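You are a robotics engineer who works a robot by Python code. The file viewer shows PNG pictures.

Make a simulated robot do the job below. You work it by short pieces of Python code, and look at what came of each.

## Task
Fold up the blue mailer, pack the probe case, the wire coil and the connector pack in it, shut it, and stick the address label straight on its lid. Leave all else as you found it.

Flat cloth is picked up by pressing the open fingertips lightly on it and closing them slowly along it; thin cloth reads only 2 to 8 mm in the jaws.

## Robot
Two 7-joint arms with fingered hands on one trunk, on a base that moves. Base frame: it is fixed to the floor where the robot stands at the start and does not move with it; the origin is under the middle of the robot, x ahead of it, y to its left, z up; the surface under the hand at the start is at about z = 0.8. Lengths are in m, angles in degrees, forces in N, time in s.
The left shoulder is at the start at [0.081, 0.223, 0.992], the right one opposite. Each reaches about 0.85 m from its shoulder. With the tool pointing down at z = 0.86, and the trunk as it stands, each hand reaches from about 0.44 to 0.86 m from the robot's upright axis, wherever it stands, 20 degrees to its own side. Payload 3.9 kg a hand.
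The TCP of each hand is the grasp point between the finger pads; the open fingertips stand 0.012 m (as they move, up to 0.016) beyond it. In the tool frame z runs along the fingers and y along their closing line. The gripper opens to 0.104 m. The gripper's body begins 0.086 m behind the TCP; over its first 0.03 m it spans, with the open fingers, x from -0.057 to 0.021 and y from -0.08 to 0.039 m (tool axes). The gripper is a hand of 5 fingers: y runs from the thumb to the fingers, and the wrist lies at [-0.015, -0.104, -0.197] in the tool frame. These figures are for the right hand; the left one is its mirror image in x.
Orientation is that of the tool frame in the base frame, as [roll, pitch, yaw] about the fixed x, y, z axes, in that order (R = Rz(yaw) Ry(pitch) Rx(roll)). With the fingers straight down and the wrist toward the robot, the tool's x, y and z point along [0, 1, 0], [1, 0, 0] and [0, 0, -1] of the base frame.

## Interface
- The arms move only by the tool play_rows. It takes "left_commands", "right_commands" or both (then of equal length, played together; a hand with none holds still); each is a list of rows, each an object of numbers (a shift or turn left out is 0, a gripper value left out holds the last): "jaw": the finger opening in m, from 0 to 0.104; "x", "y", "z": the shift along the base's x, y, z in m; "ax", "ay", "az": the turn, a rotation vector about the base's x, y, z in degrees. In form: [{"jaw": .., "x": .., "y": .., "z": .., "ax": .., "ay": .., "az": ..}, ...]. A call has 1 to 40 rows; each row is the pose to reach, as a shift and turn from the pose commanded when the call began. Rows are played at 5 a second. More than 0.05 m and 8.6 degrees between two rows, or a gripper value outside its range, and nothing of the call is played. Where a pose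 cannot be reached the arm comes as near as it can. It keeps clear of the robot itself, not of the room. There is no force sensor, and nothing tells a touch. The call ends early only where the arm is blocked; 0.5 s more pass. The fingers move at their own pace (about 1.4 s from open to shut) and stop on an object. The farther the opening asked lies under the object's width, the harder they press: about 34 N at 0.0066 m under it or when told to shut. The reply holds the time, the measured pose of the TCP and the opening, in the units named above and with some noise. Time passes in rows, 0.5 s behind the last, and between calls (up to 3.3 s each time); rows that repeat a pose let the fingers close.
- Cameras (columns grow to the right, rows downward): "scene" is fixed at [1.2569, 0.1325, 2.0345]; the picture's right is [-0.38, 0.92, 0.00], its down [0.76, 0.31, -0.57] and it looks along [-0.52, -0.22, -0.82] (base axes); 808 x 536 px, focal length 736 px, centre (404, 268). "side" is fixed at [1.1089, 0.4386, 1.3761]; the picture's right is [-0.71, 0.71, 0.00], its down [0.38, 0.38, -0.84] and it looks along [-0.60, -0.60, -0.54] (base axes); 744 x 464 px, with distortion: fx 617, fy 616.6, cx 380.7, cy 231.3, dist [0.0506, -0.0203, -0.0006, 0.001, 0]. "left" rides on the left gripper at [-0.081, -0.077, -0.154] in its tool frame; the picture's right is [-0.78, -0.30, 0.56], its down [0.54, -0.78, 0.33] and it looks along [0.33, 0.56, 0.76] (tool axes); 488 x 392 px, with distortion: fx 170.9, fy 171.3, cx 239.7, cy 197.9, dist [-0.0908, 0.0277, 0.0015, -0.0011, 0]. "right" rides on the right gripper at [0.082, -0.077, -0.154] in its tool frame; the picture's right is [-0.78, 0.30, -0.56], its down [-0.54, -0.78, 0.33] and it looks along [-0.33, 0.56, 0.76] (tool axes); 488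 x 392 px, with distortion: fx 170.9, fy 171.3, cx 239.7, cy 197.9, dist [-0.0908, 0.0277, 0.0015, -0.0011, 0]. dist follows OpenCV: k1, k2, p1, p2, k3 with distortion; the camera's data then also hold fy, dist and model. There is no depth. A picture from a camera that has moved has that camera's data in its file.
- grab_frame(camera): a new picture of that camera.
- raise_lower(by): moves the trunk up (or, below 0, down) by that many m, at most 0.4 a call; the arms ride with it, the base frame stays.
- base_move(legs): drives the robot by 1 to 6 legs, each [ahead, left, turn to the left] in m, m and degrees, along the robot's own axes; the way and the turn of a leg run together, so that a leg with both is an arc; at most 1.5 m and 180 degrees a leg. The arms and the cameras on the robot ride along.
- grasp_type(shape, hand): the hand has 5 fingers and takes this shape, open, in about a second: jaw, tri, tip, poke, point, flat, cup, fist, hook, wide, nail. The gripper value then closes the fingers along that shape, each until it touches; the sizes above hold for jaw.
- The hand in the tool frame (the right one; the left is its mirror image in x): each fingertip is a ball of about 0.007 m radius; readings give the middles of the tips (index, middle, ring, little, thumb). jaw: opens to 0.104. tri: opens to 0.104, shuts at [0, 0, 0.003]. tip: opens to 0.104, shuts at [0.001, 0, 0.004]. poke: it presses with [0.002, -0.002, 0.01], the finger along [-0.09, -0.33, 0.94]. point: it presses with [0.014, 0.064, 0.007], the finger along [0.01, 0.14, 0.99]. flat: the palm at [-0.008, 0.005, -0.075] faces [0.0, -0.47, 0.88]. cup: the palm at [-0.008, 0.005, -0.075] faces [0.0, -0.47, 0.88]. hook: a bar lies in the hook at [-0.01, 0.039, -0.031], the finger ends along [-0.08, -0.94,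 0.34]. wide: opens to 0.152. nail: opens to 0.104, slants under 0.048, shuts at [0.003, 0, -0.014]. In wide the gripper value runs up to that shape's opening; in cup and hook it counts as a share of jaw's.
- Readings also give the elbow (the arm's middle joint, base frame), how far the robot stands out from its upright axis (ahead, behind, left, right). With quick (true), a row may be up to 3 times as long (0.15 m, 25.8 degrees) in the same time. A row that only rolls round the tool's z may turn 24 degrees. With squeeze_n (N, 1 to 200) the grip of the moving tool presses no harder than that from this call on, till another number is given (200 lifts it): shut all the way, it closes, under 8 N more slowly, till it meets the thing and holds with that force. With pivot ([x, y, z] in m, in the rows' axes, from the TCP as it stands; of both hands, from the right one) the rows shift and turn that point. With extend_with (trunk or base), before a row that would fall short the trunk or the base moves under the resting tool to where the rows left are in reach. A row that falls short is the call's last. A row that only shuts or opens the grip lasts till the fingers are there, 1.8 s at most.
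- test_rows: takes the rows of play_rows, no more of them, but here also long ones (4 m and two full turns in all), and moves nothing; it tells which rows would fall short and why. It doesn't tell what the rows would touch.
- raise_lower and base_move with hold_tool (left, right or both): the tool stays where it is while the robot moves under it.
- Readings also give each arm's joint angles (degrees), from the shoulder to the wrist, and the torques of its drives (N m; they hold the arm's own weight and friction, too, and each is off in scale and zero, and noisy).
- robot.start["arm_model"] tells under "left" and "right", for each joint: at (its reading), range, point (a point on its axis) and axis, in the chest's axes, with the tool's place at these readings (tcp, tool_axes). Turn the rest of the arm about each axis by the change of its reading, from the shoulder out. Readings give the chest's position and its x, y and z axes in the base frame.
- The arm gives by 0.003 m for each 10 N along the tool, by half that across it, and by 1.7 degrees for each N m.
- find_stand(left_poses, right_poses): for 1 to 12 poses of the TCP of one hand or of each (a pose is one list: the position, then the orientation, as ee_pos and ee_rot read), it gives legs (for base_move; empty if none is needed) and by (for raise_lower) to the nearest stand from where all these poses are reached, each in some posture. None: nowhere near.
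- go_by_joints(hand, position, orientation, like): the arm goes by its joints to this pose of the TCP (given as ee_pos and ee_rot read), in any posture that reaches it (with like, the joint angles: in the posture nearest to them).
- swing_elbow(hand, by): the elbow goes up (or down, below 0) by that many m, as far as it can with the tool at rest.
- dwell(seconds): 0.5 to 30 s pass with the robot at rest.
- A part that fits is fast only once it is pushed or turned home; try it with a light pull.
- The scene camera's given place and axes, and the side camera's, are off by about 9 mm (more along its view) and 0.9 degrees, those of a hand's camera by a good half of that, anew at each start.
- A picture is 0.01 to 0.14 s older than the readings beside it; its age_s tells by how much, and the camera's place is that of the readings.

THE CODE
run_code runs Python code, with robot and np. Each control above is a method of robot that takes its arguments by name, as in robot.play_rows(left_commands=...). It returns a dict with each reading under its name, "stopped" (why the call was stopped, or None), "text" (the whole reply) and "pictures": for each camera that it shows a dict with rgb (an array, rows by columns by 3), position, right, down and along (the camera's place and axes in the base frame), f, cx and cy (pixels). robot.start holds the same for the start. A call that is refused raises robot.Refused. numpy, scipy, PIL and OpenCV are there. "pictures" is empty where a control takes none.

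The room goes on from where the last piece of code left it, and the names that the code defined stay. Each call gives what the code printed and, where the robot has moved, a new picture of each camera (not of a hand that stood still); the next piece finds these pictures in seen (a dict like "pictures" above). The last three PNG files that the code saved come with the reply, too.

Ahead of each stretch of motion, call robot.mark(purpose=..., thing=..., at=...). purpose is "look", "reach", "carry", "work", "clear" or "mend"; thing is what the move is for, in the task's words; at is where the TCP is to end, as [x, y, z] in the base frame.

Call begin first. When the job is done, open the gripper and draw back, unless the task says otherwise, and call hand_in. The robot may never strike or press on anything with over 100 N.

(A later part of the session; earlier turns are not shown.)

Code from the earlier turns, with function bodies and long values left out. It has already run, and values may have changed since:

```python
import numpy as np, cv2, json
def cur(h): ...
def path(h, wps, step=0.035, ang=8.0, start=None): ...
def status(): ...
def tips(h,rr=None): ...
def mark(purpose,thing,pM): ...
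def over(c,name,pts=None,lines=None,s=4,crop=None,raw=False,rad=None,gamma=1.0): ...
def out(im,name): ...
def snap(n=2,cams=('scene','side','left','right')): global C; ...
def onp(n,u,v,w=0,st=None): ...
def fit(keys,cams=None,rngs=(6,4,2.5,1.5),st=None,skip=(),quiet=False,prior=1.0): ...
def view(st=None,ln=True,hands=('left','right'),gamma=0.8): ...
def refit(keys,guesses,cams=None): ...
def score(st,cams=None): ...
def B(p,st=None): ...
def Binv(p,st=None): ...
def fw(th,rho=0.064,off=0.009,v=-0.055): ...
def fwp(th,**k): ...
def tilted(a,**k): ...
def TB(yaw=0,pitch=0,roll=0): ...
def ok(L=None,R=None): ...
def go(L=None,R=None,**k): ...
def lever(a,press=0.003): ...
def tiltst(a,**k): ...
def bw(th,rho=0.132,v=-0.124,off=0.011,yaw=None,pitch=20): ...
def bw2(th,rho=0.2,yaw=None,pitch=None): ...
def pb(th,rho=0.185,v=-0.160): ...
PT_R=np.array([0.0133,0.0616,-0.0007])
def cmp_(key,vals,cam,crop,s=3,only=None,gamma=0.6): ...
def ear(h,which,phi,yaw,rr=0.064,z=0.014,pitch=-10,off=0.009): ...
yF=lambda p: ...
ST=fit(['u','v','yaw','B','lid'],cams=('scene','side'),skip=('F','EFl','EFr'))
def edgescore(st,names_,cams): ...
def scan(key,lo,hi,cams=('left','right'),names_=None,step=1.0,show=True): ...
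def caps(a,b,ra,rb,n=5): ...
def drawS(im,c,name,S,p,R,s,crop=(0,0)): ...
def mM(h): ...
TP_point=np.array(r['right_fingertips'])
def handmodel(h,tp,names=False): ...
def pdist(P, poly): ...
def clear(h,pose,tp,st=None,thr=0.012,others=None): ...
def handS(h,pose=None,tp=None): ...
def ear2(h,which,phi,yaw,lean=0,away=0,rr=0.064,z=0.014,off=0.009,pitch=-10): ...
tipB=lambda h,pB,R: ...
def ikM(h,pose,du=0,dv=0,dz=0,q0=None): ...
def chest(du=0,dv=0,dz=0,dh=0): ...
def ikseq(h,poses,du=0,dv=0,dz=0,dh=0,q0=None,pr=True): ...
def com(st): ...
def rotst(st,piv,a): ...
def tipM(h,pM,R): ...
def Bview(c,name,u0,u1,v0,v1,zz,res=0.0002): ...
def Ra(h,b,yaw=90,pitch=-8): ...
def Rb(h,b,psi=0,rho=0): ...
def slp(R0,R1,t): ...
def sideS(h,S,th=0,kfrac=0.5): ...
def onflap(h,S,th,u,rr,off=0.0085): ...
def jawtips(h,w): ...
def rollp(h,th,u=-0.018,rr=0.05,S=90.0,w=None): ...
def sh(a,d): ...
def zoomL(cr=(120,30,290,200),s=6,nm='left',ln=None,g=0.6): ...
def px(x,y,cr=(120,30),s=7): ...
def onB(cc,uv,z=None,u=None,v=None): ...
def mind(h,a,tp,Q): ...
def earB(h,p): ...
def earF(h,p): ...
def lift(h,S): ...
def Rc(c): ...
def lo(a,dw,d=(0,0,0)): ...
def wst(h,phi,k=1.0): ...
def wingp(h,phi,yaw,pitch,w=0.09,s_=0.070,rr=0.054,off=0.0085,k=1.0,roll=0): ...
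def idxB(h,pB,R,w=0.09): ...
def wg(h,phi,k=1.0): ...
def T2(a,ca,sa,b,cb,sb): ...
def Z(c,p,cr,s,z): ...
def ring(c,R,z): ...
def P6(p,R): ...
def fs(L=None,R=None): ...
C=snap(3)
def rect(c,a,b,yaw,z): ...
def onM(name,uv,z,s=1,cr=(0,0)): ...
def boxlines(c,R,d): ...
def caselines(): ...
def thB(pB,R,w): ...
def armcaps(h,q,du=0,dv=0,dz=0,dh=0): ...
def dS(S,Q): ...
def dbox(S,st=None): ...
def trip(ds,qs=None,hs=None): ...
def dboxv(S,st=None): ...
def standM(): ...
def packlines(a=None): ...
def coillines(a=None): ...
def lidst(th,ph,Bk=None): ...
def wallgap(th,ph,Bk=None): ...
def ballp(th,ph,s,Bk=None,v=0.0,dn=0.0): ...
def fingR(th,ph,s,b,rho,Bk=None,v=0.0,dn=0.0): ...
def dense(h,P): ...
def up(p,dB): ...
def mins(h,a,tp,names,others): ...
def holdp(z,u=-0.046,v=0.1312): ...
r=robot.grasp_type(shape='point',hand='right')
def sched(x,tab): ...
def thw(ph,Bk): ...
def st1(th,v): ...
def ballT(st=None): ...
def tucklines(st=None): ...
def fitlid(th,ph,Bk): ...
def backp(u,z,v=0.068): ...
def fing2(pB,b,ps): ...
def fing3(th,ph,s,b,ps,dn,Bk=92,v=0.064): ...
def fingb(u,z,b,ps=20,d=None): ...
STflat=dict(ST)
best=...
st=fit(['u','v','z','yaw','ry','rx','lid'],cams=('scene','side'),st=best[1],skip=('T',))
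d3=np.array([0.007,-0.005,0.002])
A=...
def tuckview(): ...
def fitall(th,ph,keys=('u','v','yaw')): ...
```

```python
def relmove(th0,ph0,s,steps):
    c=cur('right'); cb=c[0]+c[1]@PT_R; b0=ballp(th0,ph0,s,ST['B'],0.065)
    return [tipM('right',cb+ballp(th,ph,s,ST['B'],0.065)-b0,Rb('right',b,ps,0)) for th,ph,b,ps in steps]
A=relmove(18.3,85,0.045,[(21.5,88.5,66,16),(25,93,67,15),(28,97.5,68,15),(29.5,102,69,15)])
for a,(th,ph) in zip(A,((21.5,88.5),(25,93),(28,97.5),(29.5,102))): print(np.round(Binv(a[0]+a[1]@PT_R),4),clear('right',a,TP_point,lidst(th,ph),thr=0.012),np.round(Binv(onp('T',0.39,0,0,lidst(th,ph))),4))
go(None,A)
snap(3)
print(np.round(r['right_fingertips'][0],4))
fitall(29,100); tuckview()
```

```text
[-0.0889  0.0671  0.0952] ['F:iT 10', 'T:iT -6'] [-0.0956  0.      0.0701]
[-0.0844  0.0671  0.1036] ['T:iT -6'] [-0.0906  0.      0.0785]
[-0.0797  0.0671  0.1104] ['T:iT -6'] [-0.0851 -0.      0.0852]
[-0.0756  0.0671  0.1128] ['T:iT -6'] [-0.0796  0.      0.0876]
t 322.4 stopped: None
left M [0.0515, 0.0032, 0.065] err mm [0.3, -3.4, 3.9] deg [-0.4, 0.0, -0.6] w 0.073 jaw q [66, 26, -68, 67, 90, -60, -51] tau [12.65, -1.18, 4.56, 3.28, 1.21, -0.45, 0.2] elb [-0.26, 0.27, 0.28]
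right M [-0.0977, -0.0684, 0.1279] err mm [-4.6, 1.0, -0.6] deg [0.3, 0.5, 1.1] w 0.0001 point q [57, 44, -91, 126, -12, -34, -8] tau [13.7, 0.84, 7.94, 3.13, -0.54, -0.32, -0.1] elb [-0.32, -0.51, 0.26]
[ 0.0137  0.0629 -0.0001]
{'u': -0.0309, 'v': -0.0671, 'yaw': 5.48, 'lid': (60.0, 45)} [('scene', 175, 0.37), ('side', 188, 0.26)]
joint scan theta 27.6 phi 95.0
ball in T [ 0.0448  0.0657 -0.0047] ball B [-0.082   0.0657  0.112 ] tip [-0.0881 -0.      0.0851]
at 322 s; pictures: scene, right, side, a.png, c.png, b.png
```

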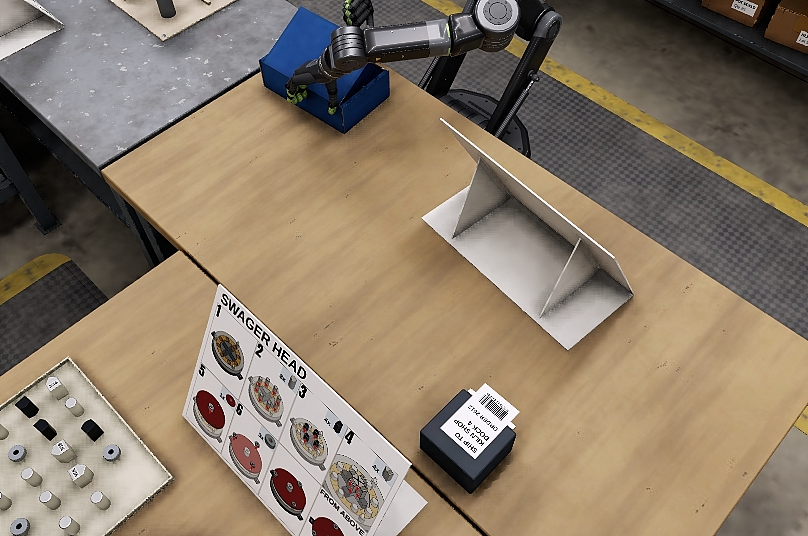

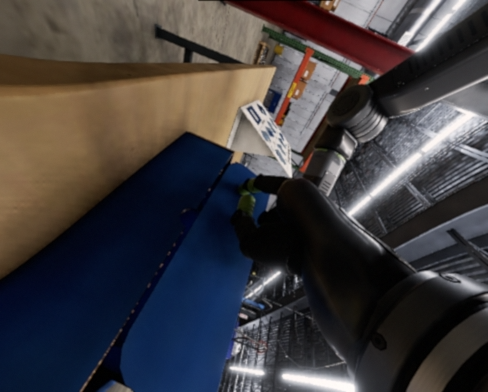

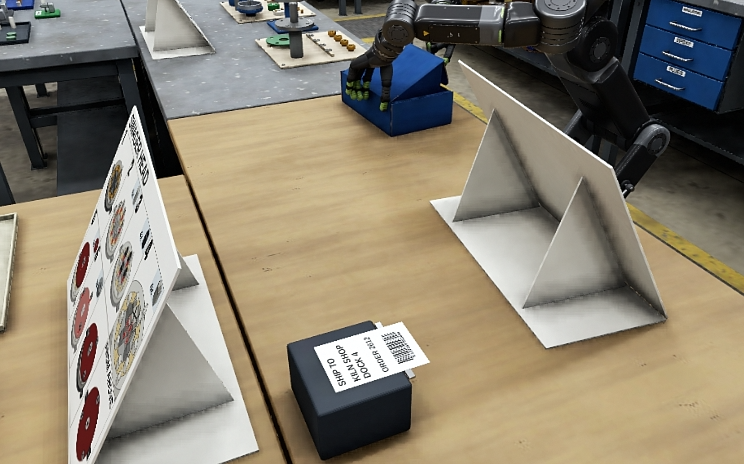

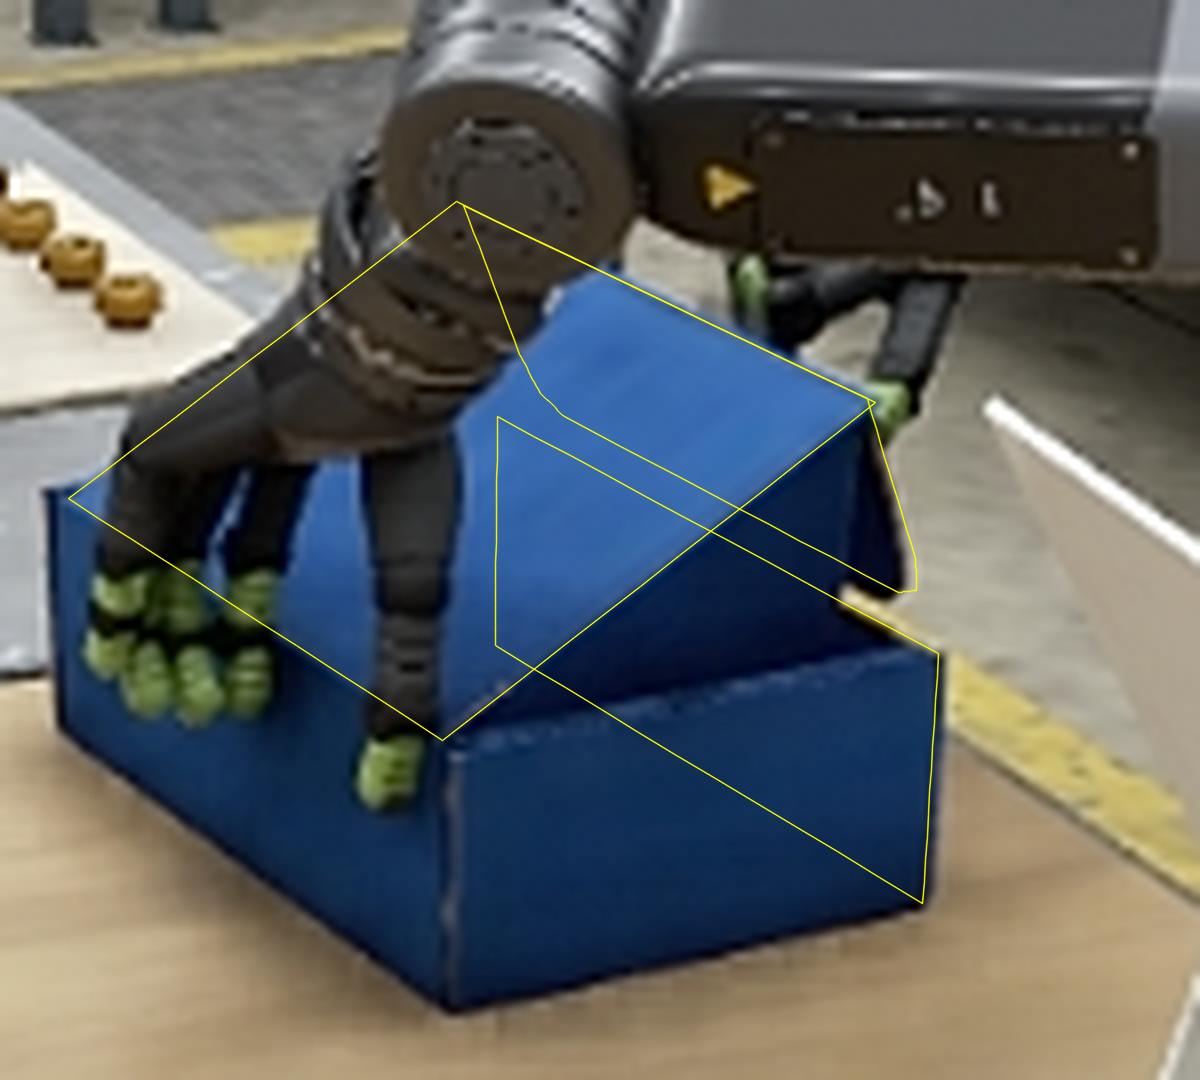

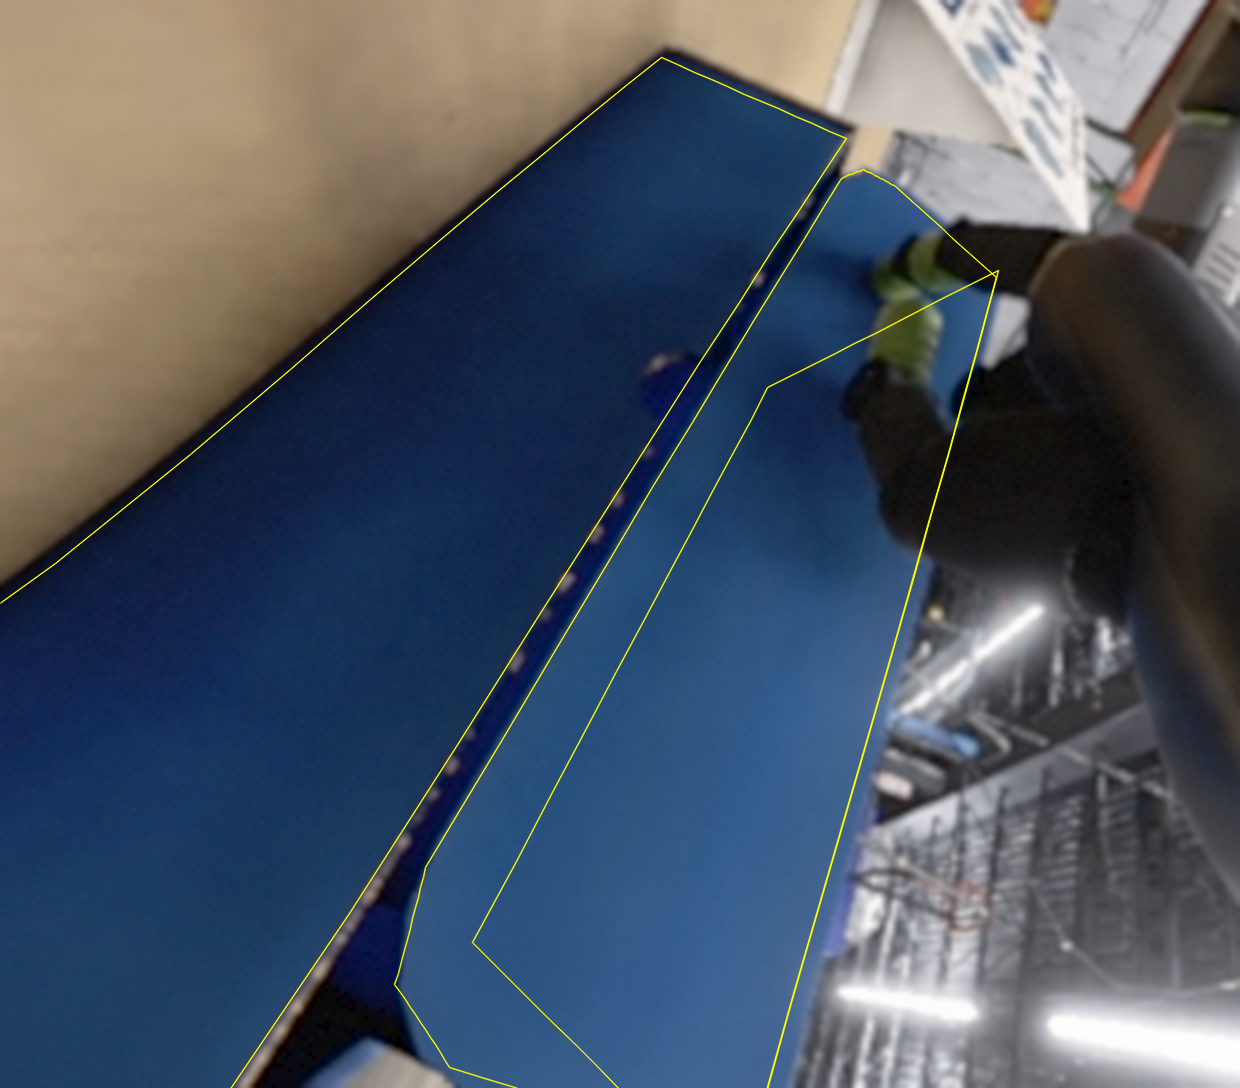

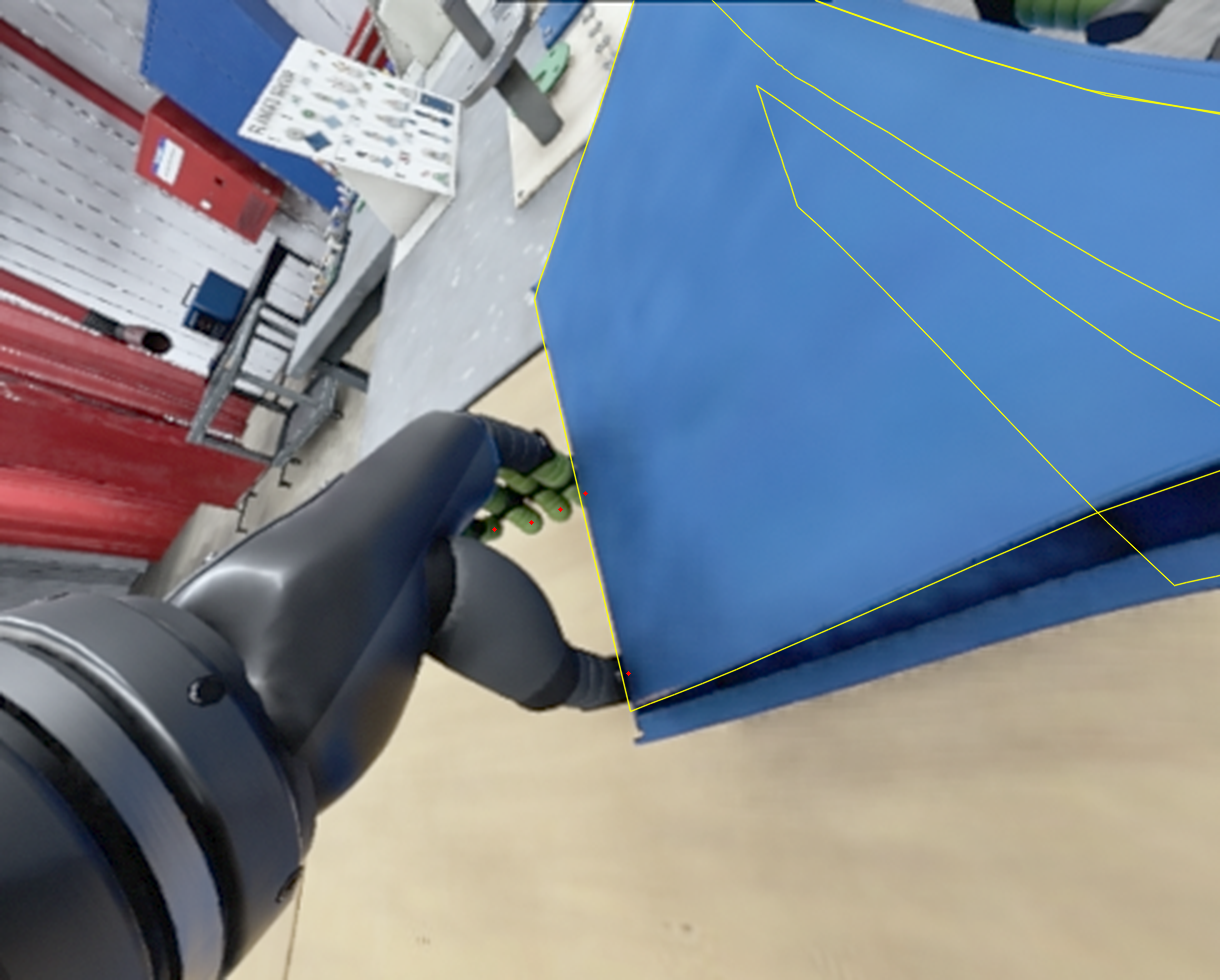

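```python
S_=[(27.8,103,70,15),(27,104.5,71,15),(24.5,104,72,15),(21.5,102.5,73,15)]
A=relmove(27.8,98.5,0.045,S_)
for a,(th,ph,_,_) in zip(A,S_): print(np.round(Binv(a[0]+a[1]@PT_R),4),clear('right',a,TP_point,lidst(th,ph),thr=0.012),np.round(Binv(onp('T',0.39,0,0,lidst(th,ph))),4),np.round(handS('right',a,TP_point)[-1,:3],3))
go(None,A)
snap(3)
print(np.round(r['right_fingertips'][0],4))
fitall(22,101); tuckview()
out(over(C['right'],'right',s=4,crop=(20,120,330,392),gamma=0.5),'b.png')
```

```text
[-0.0732  0.0631  0.1111] ['T:iT -8'] [-0.0786  0.      0.0826] [-0.242 -0.184  0.106]
[-0.0726  0.0631  0.1084] ['T:iT -8'] [-0.0768 -0.      0.0799] [-0.241 -0.184  0.1  ]
[-0.0741  0.0631  0.1016] ['T:iT -8'] [-0.0773 -0.      0.0732] [-0.243 -0.184  0.09 ]
[-0.0762  0.0631  0.0936] ['F:iT 9', 'T:iT -8'] [-0.0787  0.      0.0653] [-0.244 -0.184  0.078]
t 323.8 stopped: None
left M [0.0515, 0.0033, 0.065] err mm [0.4, -3.3, 3.9] deg [-0.4, 0.0, -0.6] w 0.0731 jaw q [66, 26, -68, 67, 90, -60, -51] tau [12.46, -0.89, 4.43, 3.96, 1.17, -0.42, 0.2] elb [-0.26, 0.27, 0.29]
right M [-0.0986, -0.0681, 0.1081] err mm [-3.7, 2.0, -1.0] deg [0.5, 0.2, 0.6] w 0.0961 point q [47, 43, -87, 123, -24, -32, -5] tau [12.22, 1.36, 6.9, 3.12, -0.41, -0.54, -0.2] elb [-0.35, -0.51, 0.23]
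[0.0142 0.0615 0.0002]
{'u': -0.0309, 'v': -0.0671, 'yaw': 5.43, 'lid': (66.5, 45)} [('scene', 183, 0.36), ('side', 192, 0.26)]
joint scan theta 22.6 phi 101.0
ball in T [ 0.0491  0.0653 -0.0038] ball B [-0.0799  0.0653  0.092 ] tip [-0.0808  0.      0.0688]
at 324 s; pictures: scene, right, side, a.png, c.png, b.png
```

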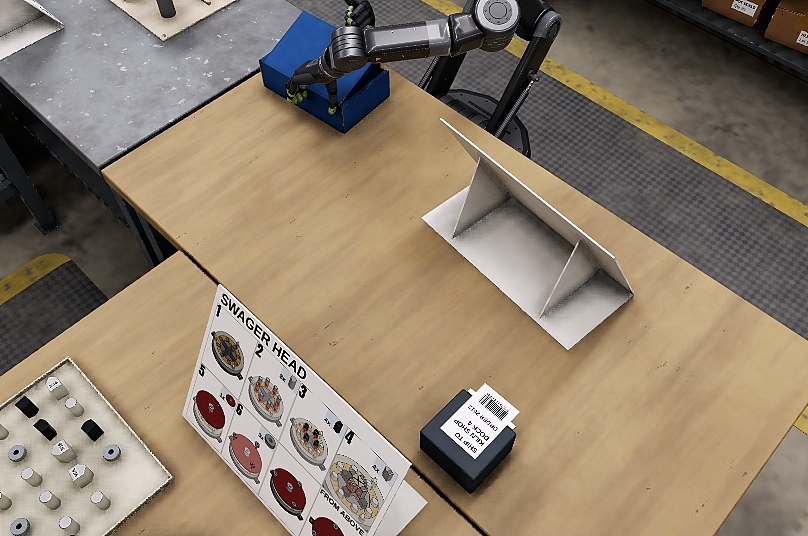

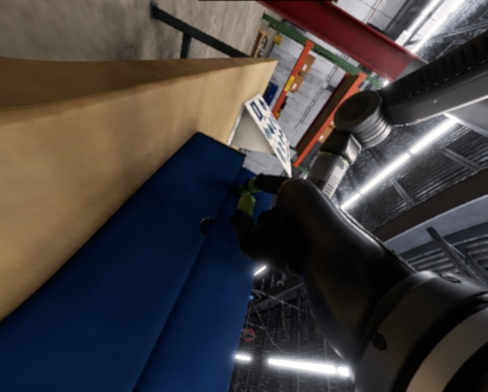

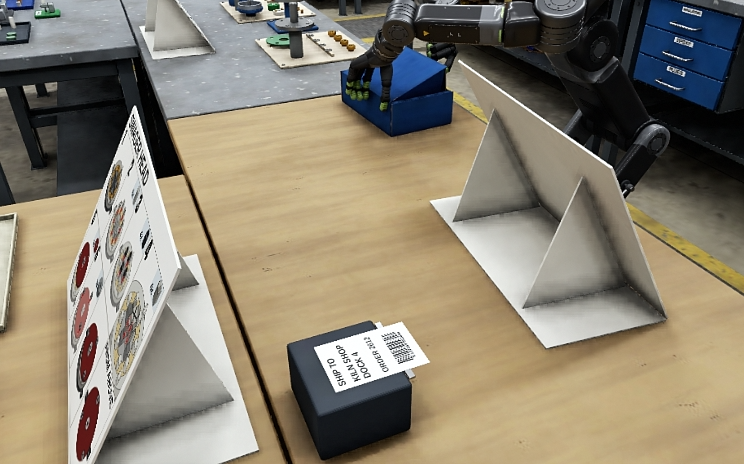

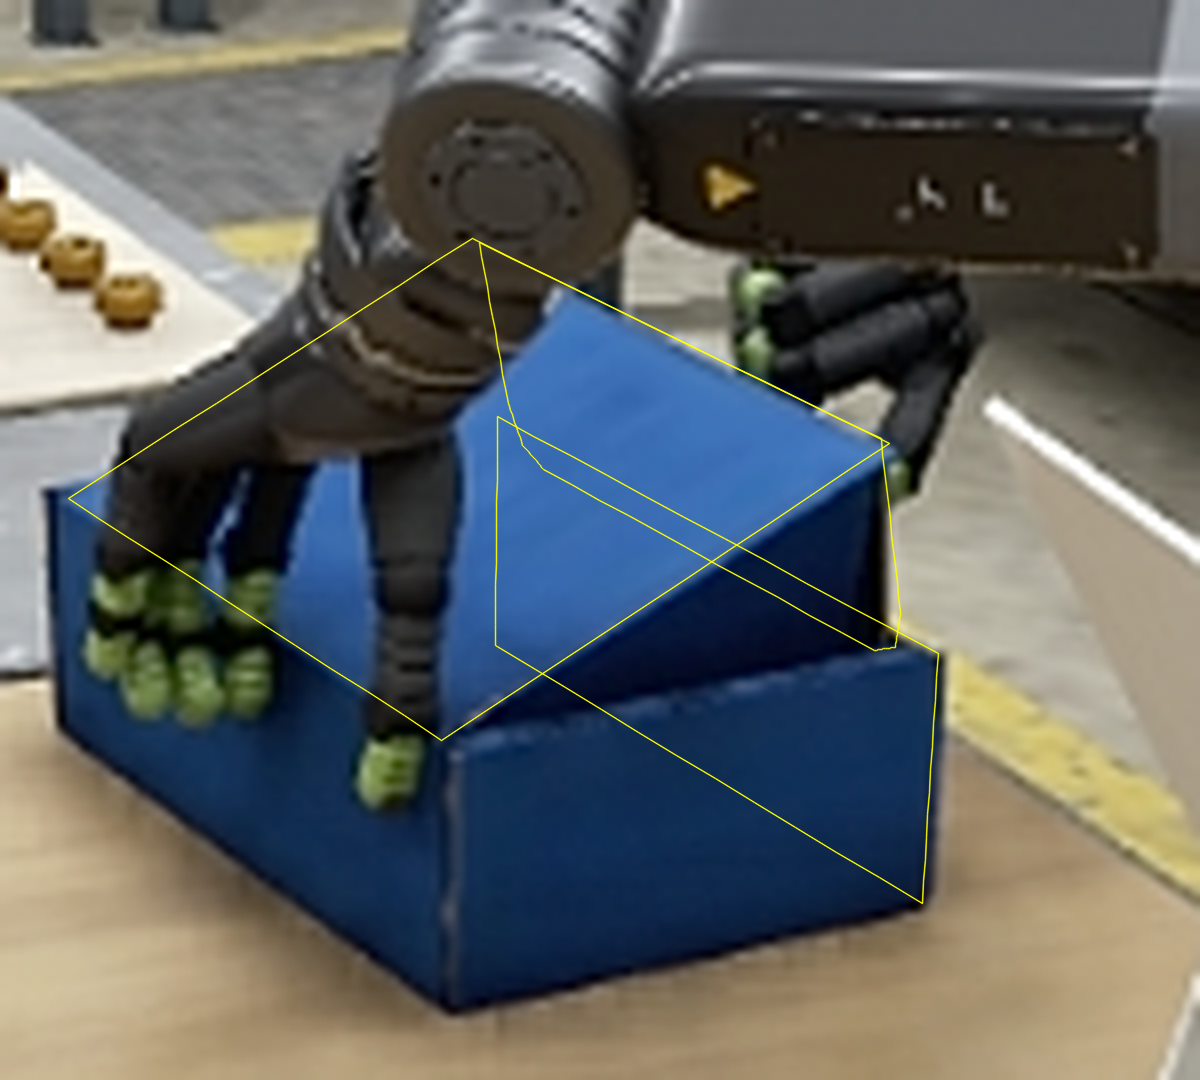

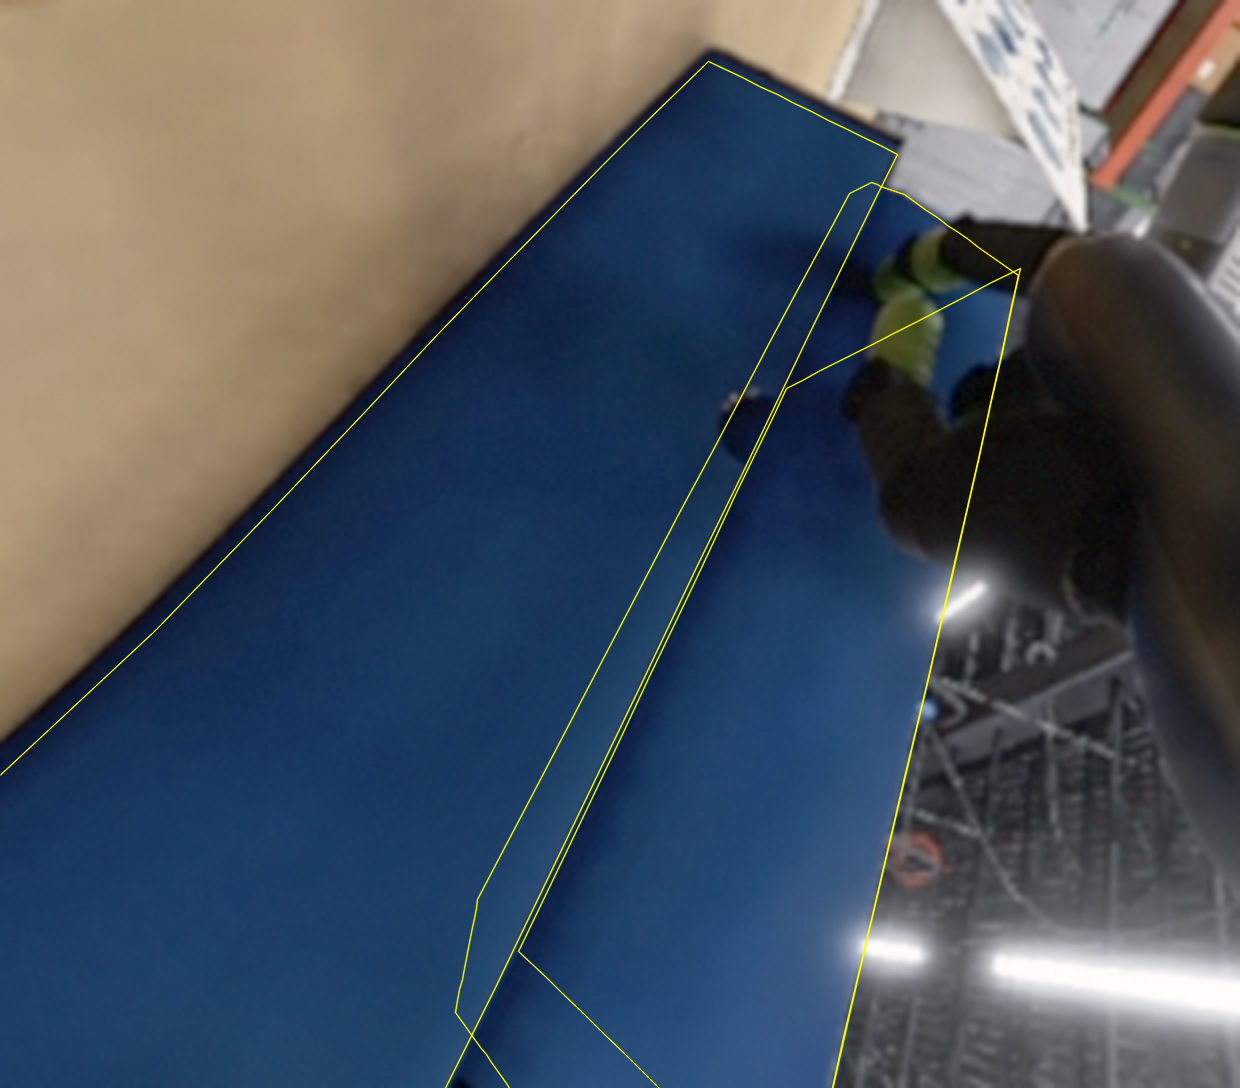

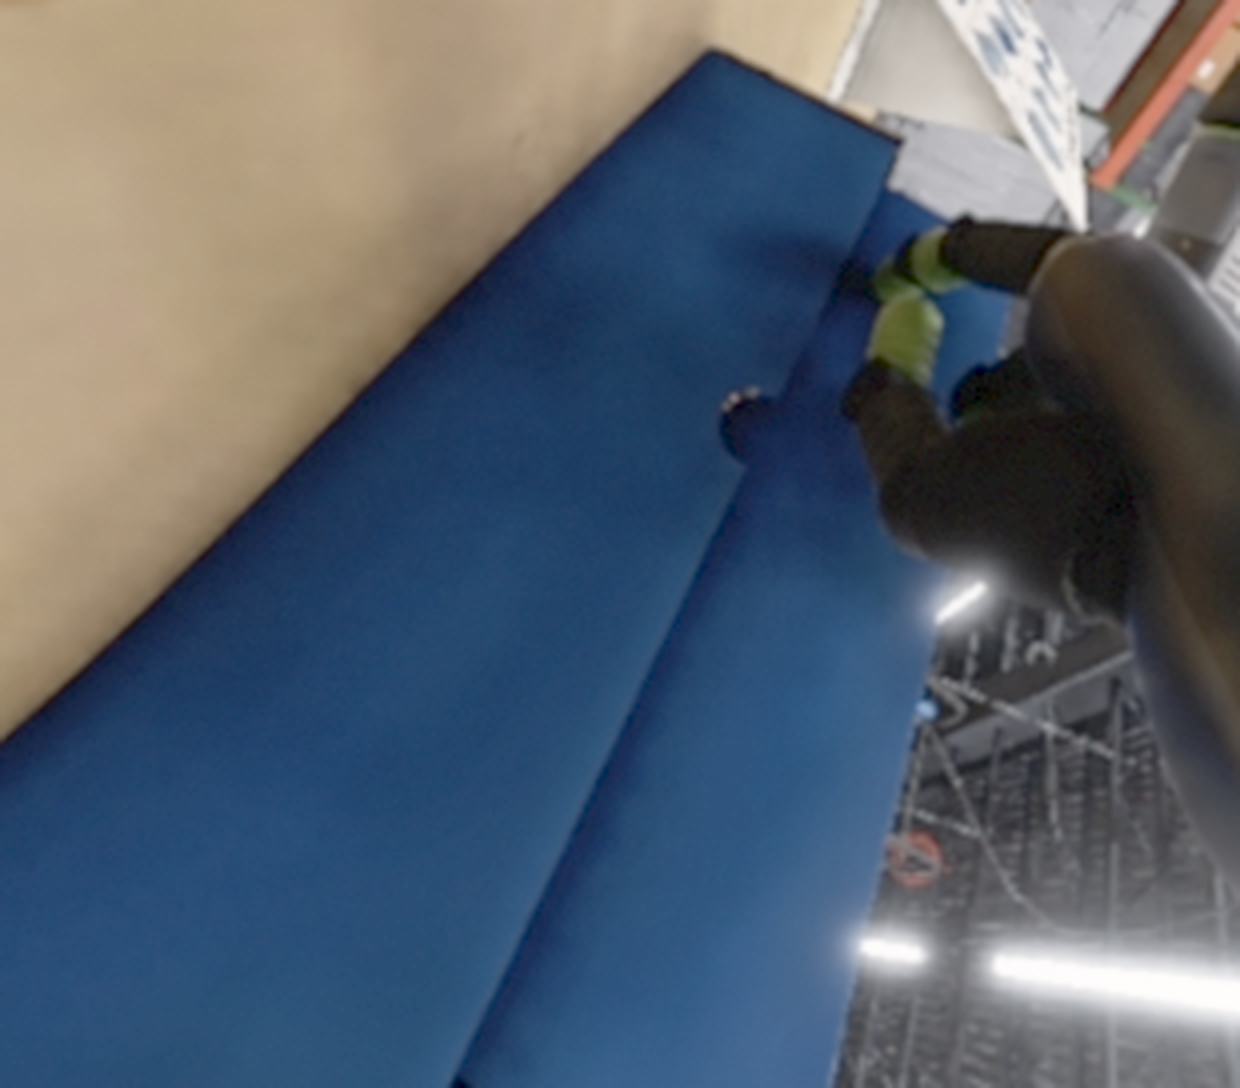

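```python
ST['T']=102; ST['lid']=180-ST['B']-21.8
def onlid(th,x=0.294,v=0.02,dn=0.0,Bk=88): return onp('lid',x,v,-0.0085+dn,lidst(th,100,Bk))
cb=Binv(cur('right')[0]+cur('right')[1]@PT_R)
W1=[fing2(cb+[-0.012,0,0.003],71,14)+(-1,),fing2([-0.094,0.055,0.115],64,11)+(-1,),fing2([-0.088,0.045,0.145],56,8)+(-1,),fing2([-0.07,0.033,0.162],48,5)+(-1,),tipM('right',onlid(21.8,dn=-0.012),Rb('right',41,3,0))+(-1,)]
A=path('right',W1)
Pz=[tipM('right',onlid(th,dn=dn),Rb('right',b,0,0)) for th,dn,b in((20,0.001,36),(15,0.003,32),(10,0.004,28),(5,0.004,25),(1.5,0.004,23),(-0.3,0.004,22))]
HL=handS('left',mM('left'),r['left_fingertips']); AL=armcaps('left',r['left_joint angles'])
o=ikseq('right',A+Pz)
for a,q,th in zip(A+Pz,o,[21.8]*len(A)+[20,15,10,5,1.5,-0.3]):
    S=handS('right',a,TP_point); print(np.round(Binv(a[0]+a[1]@PT_R),4),np.round(q[:7]).astype(int),clear('right',a,TP_point,lidst(th,min(102,88+th*0.7),88),thr=0.008),'L %.3f %.3f'%(dS(S,HL),dS(S,AL)))
```

```text
right max err 0 mm 0.0 deg qmin [49, 37, -90, 109, -20, -54, -23] qmax [78, 43, -87, 134, 64, -37, -7]
[-0.0883  0.063   0.0966] [ 49  43 -89 126 -20 -37  -7] [] L 0.134 0.175
[-0.094  0.055  0.115] [ 56  43 -90 131  -6 -46  -9] [] L 0.127 0.173
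[-0.091  0.05   0.13 ] [ 61  43 -90 133   4 -49 -10] [] L 0.119 0.166
[-0.088  0.045  0.145] [ 66  43 -89 134  14 -52 -10] [] L 0.112 0.159
[-0.079   0.039   0.1535] [ 70  42 -88 133  23 -53 -10] [] L 0.107 0.152
[-0.07   0.033  0.162] [ 74  42 -87 131  32 -54 -11] [] L 0.104 0.145
[-0.0326  0.02    0.1472] [ 78  41 -87 121  45 -50 -18] [] L 0.094 0.130
[-0.0391  0.02    0.1313] [ 77  40 -88 120  48 -52 -15] ['lid:iT -3'] L 0.101 0.137
[-0.0438  0.02    0.1184] [ 77  39 -88 117  52 -52 -17] ['lid:iT -5'] L 0.107 0.135
[-0.0469  0.02    0.1062] [ 77  38 -89 115  57 -51 -19] ['lid:iT -6'] L 0.109 0.133
[-0.0489  0.02    0.0946] [ 76  38 -89 112  61 -51 -21] ['lid:iT -6'] L 0.104 0.133
[-0.0496  0.02    0.0865] [ 76  37 -90 110  63 -51 -23] ['lid:iT -6'] L 0.101 0.133
[-0.0498  0.02    0.0823] [ 76  37 -90 109  64 -51 -23] ['lid:iT -6'] L 0.098 0.133
at 324 s; pictures: none, as the robot has not moved
```

```python
mark('work','lid',Pz[-1][0])
go(None,A+Pz)
snap(3)
print(np.round(Binv(tips('right')[0]),4),np.round([Binv(t) for t in tips('left')[[0,4]]],4))
ST.update(lidst(0.5,88,88)); ST.update(fit(['u','v','yaw','B','lid','F'],cams=('scene','side'),skip=('T',))); print('theta',180-ST['B']-ST['lid'])
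tuckview()
out(over(C['right'],'right',s=3,gamma=0.6),'c.png')
out(over(C['side'],'side',s=8,gamma=0.7,crop=(335,10,485,145)),'a.png')
```

```text
t 327.6 stopped: None
left M [0.0511, 0.0061, 0.0608] err mm [-0.1, -0.5, -0.3] deg [-0.2, 0.6, -0.2] w 0.0727 jaw q [66, 26, -68, 67, 90, -60, -51] tau [13.82, 0.11, 5.84, 2.73, 0.56, 0.4, 0.08] elb [-0.26, 0.27, 0.28]
right M [-0.0679, -0.1105, 0.0948] err mm [-0.7, 1.4, -0.2] deg [0.4, 0.3, -0.1] w 0.0 point q [84, 36, -100, 110, 66, -44, -19] tau [16.04, -1.09, 7.44, 2.09, 0.38, 0.59, -0.12] elb [-0.26, -0.48, 0.37]
[-0.0509  0.022   0.08  ] [[0.0869 0.0196 0.0566]
 [0.0849 0.1099 0.0575]]
{'u': -0.0333, 'v': -0.068, 'yaw': 6.53, 'B': (91.1, 51), 'lid': (89.2, 32), 'F': (91.1, 53)} [('scene', 173, 0.6), ('side', 226, 0.3)]
theta -0.2278472003561518
at 328 s; pictures: scene, right, side, b.png, c.png, a.png
```

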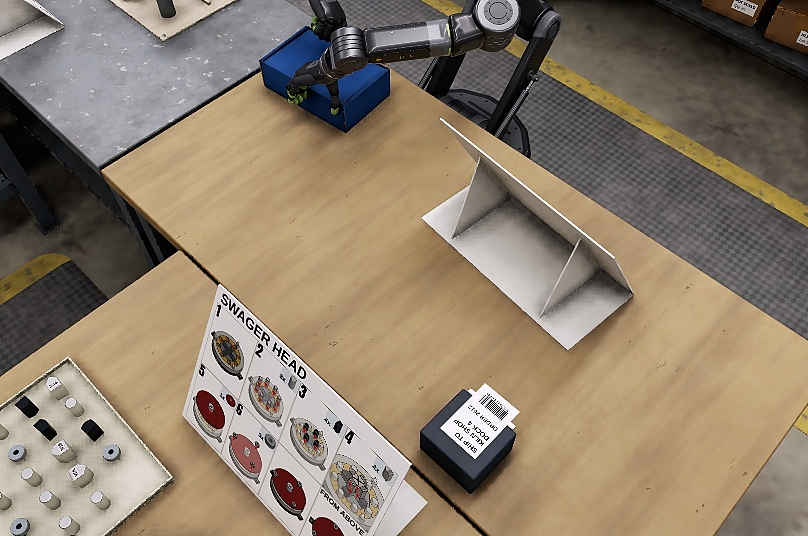

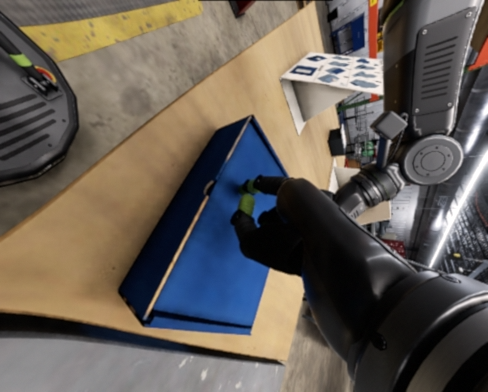

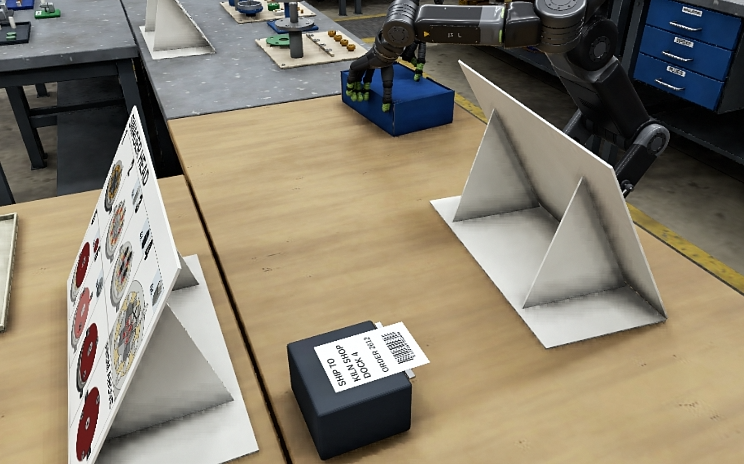

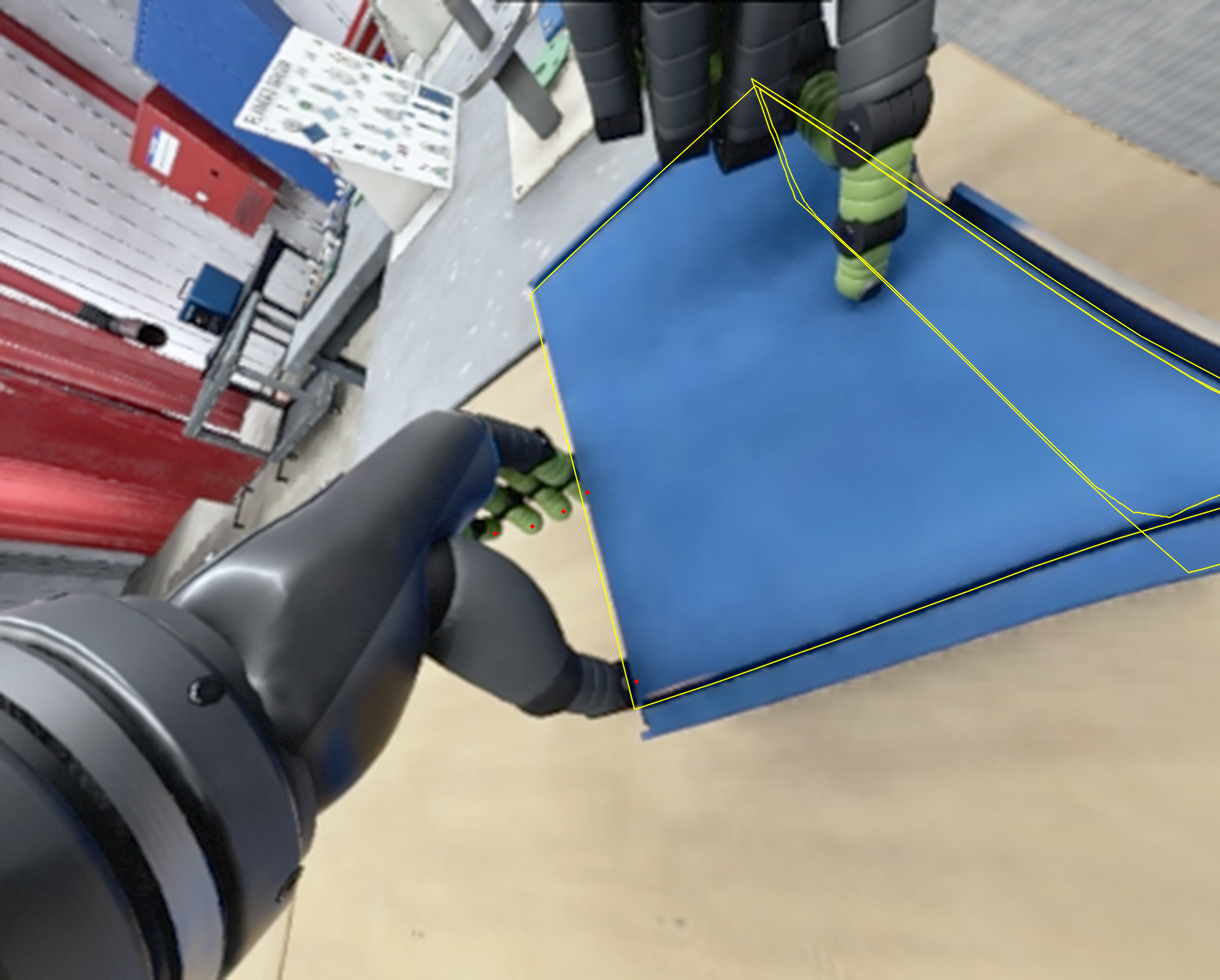

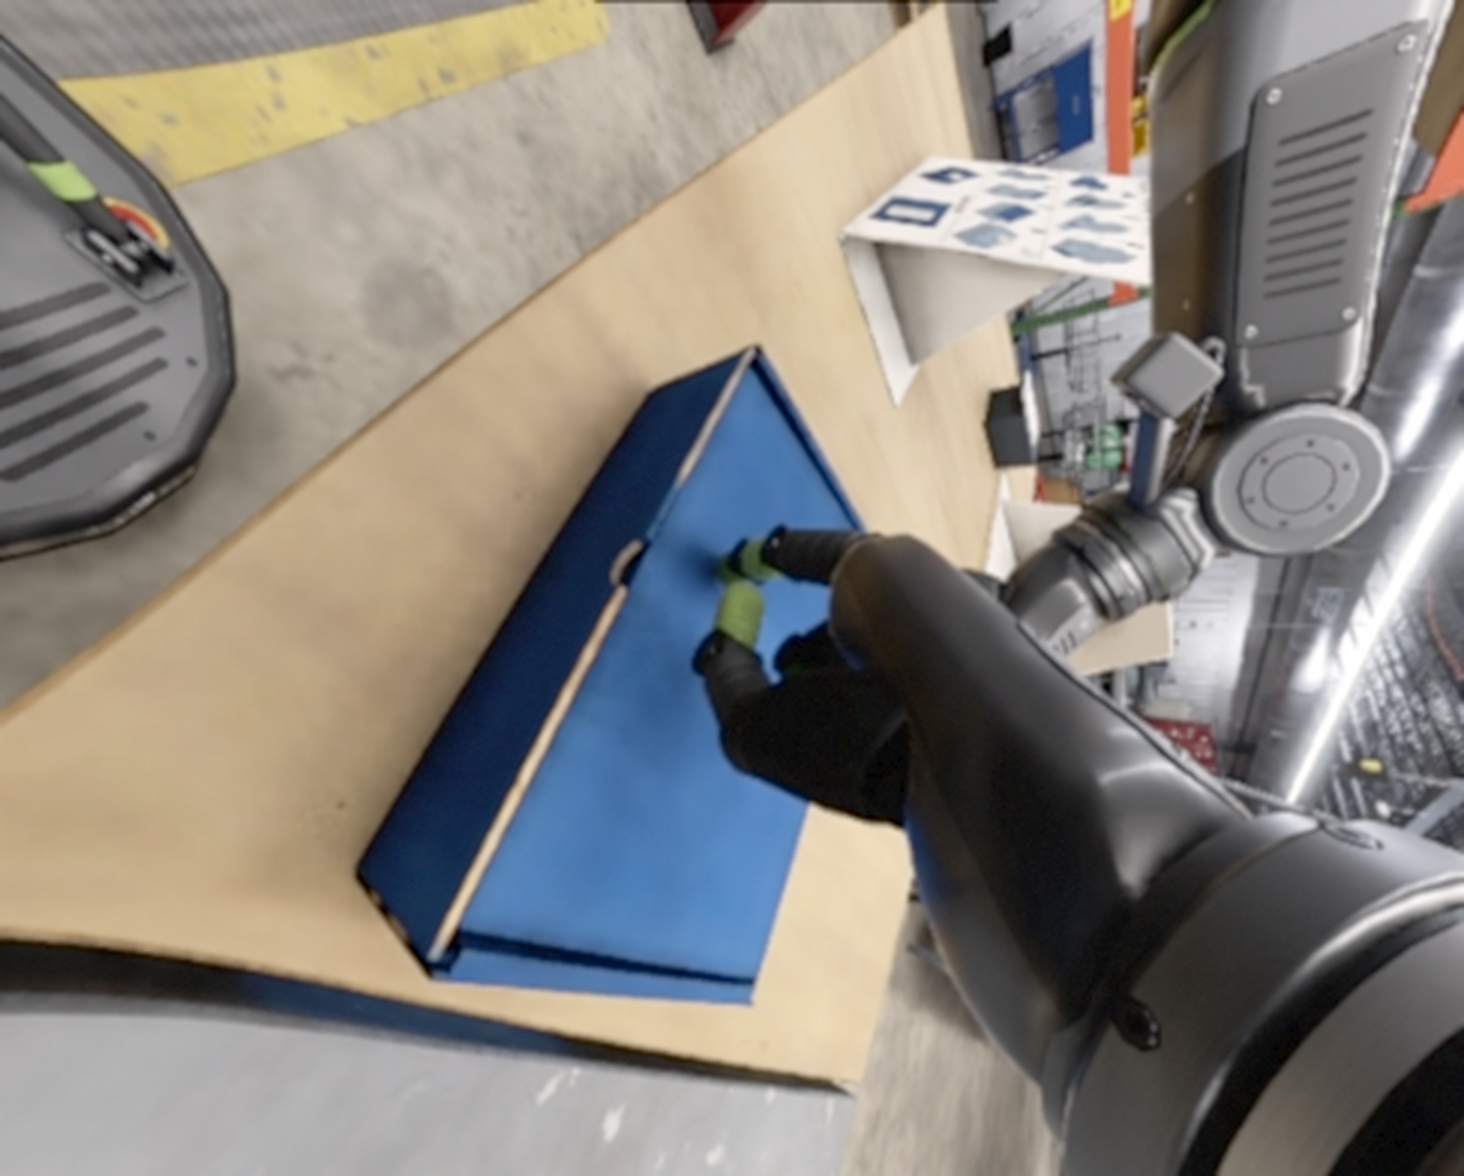

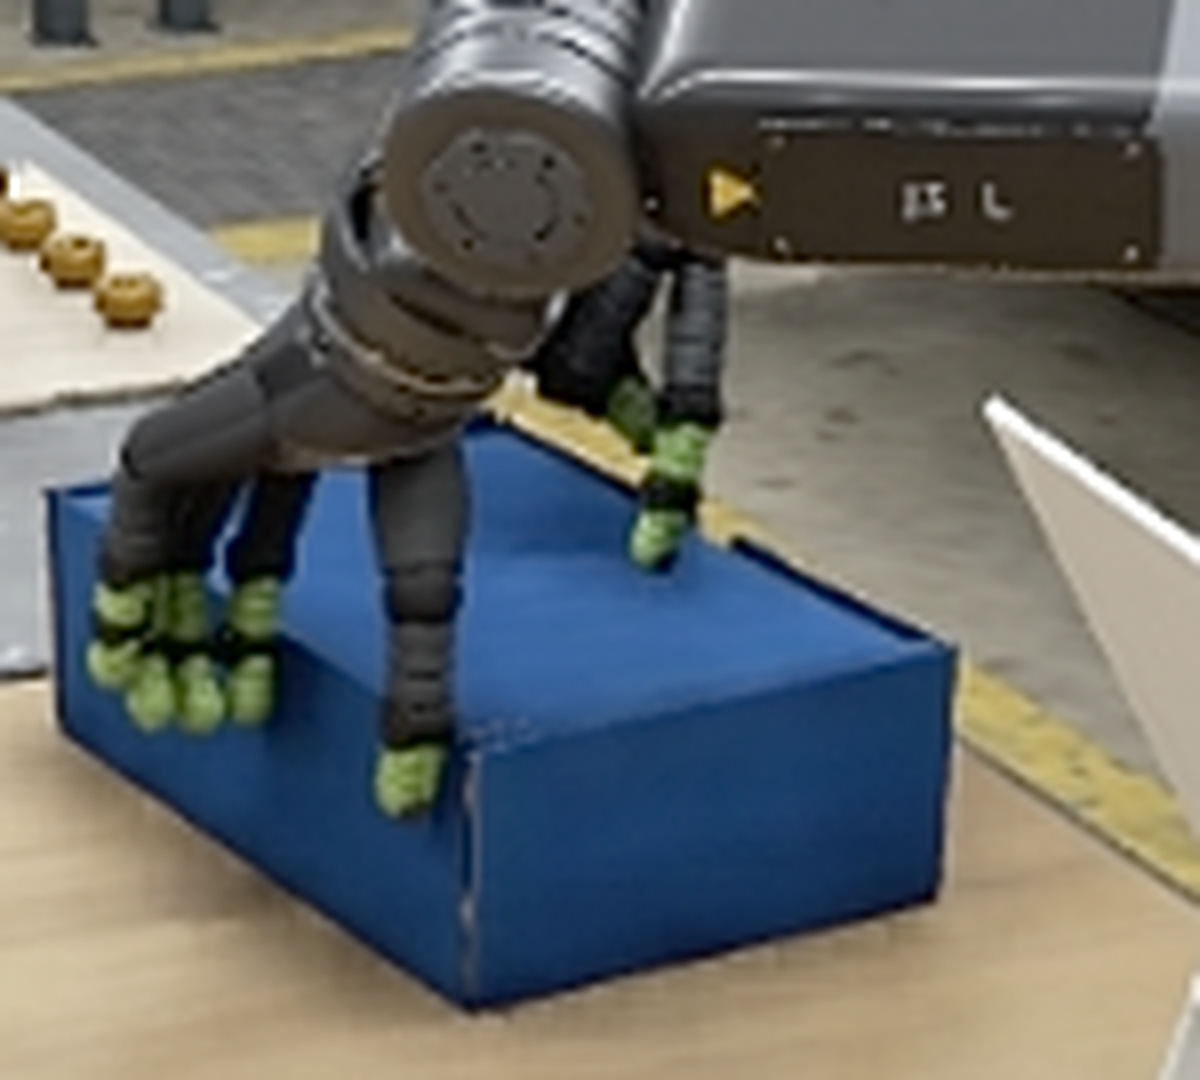

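```python
status()
print(ST)
```

```text
t 327.6 stopped: None
left M [0.0511, 0.0061, 0.0608] err mm [-0.1, -0.5, -0.3] deg [-0.2, 0.6, -0.2] w 0.0727 jaw q [66, 26, -68, 67, 90, -60, -51] tau [13.82, 0.11, 5.84, 2.73, 0.56, 0.4, 0.08] elb [-0.26, 0.27, 0.28]
right M [-0.0679, -0.1105, 0.0948] err mm [-0.7, 1.4, -0.2] deg [0.4, 0.3, -0.1] w 0.0 point q [84, 36, -100, 110, 66, -44, -19] tau [16.04, -1.09, 7.44, 2.09, 0.38, 0.59, -0.12] elb [-0.26, -0.48, 0.37]
{'F': np.float64(91.12983099175592), 'B': np.float64(91.05127990234212), 'lid': np.float64(89.17656729801404), 'T': 88, 'EFl': 90, 'EBl': 90, 'Sl': 90, 'Kl': 90.0, 'Il': 90.0, 'Wl': 107.0, 'EFr': 90, 'EBr': 90, 'Sr': 90, 'Kr': 90.0, 'Ir': 90.0, 'Wr': 94.0, 'u': np.float64(-0.03334673361526715), 'v': np.float64(-0.06796310948577725), 'yaw': np.float64(6.529056820435609), 'z': 0.0005, 'rx': 0, 'ry': 0}
at 328 s; pictures: none, as the robot has not moved
```

```python
snap(2); view()
```

```text
at 328 s; pictures: a.png, b.png, c.png
```

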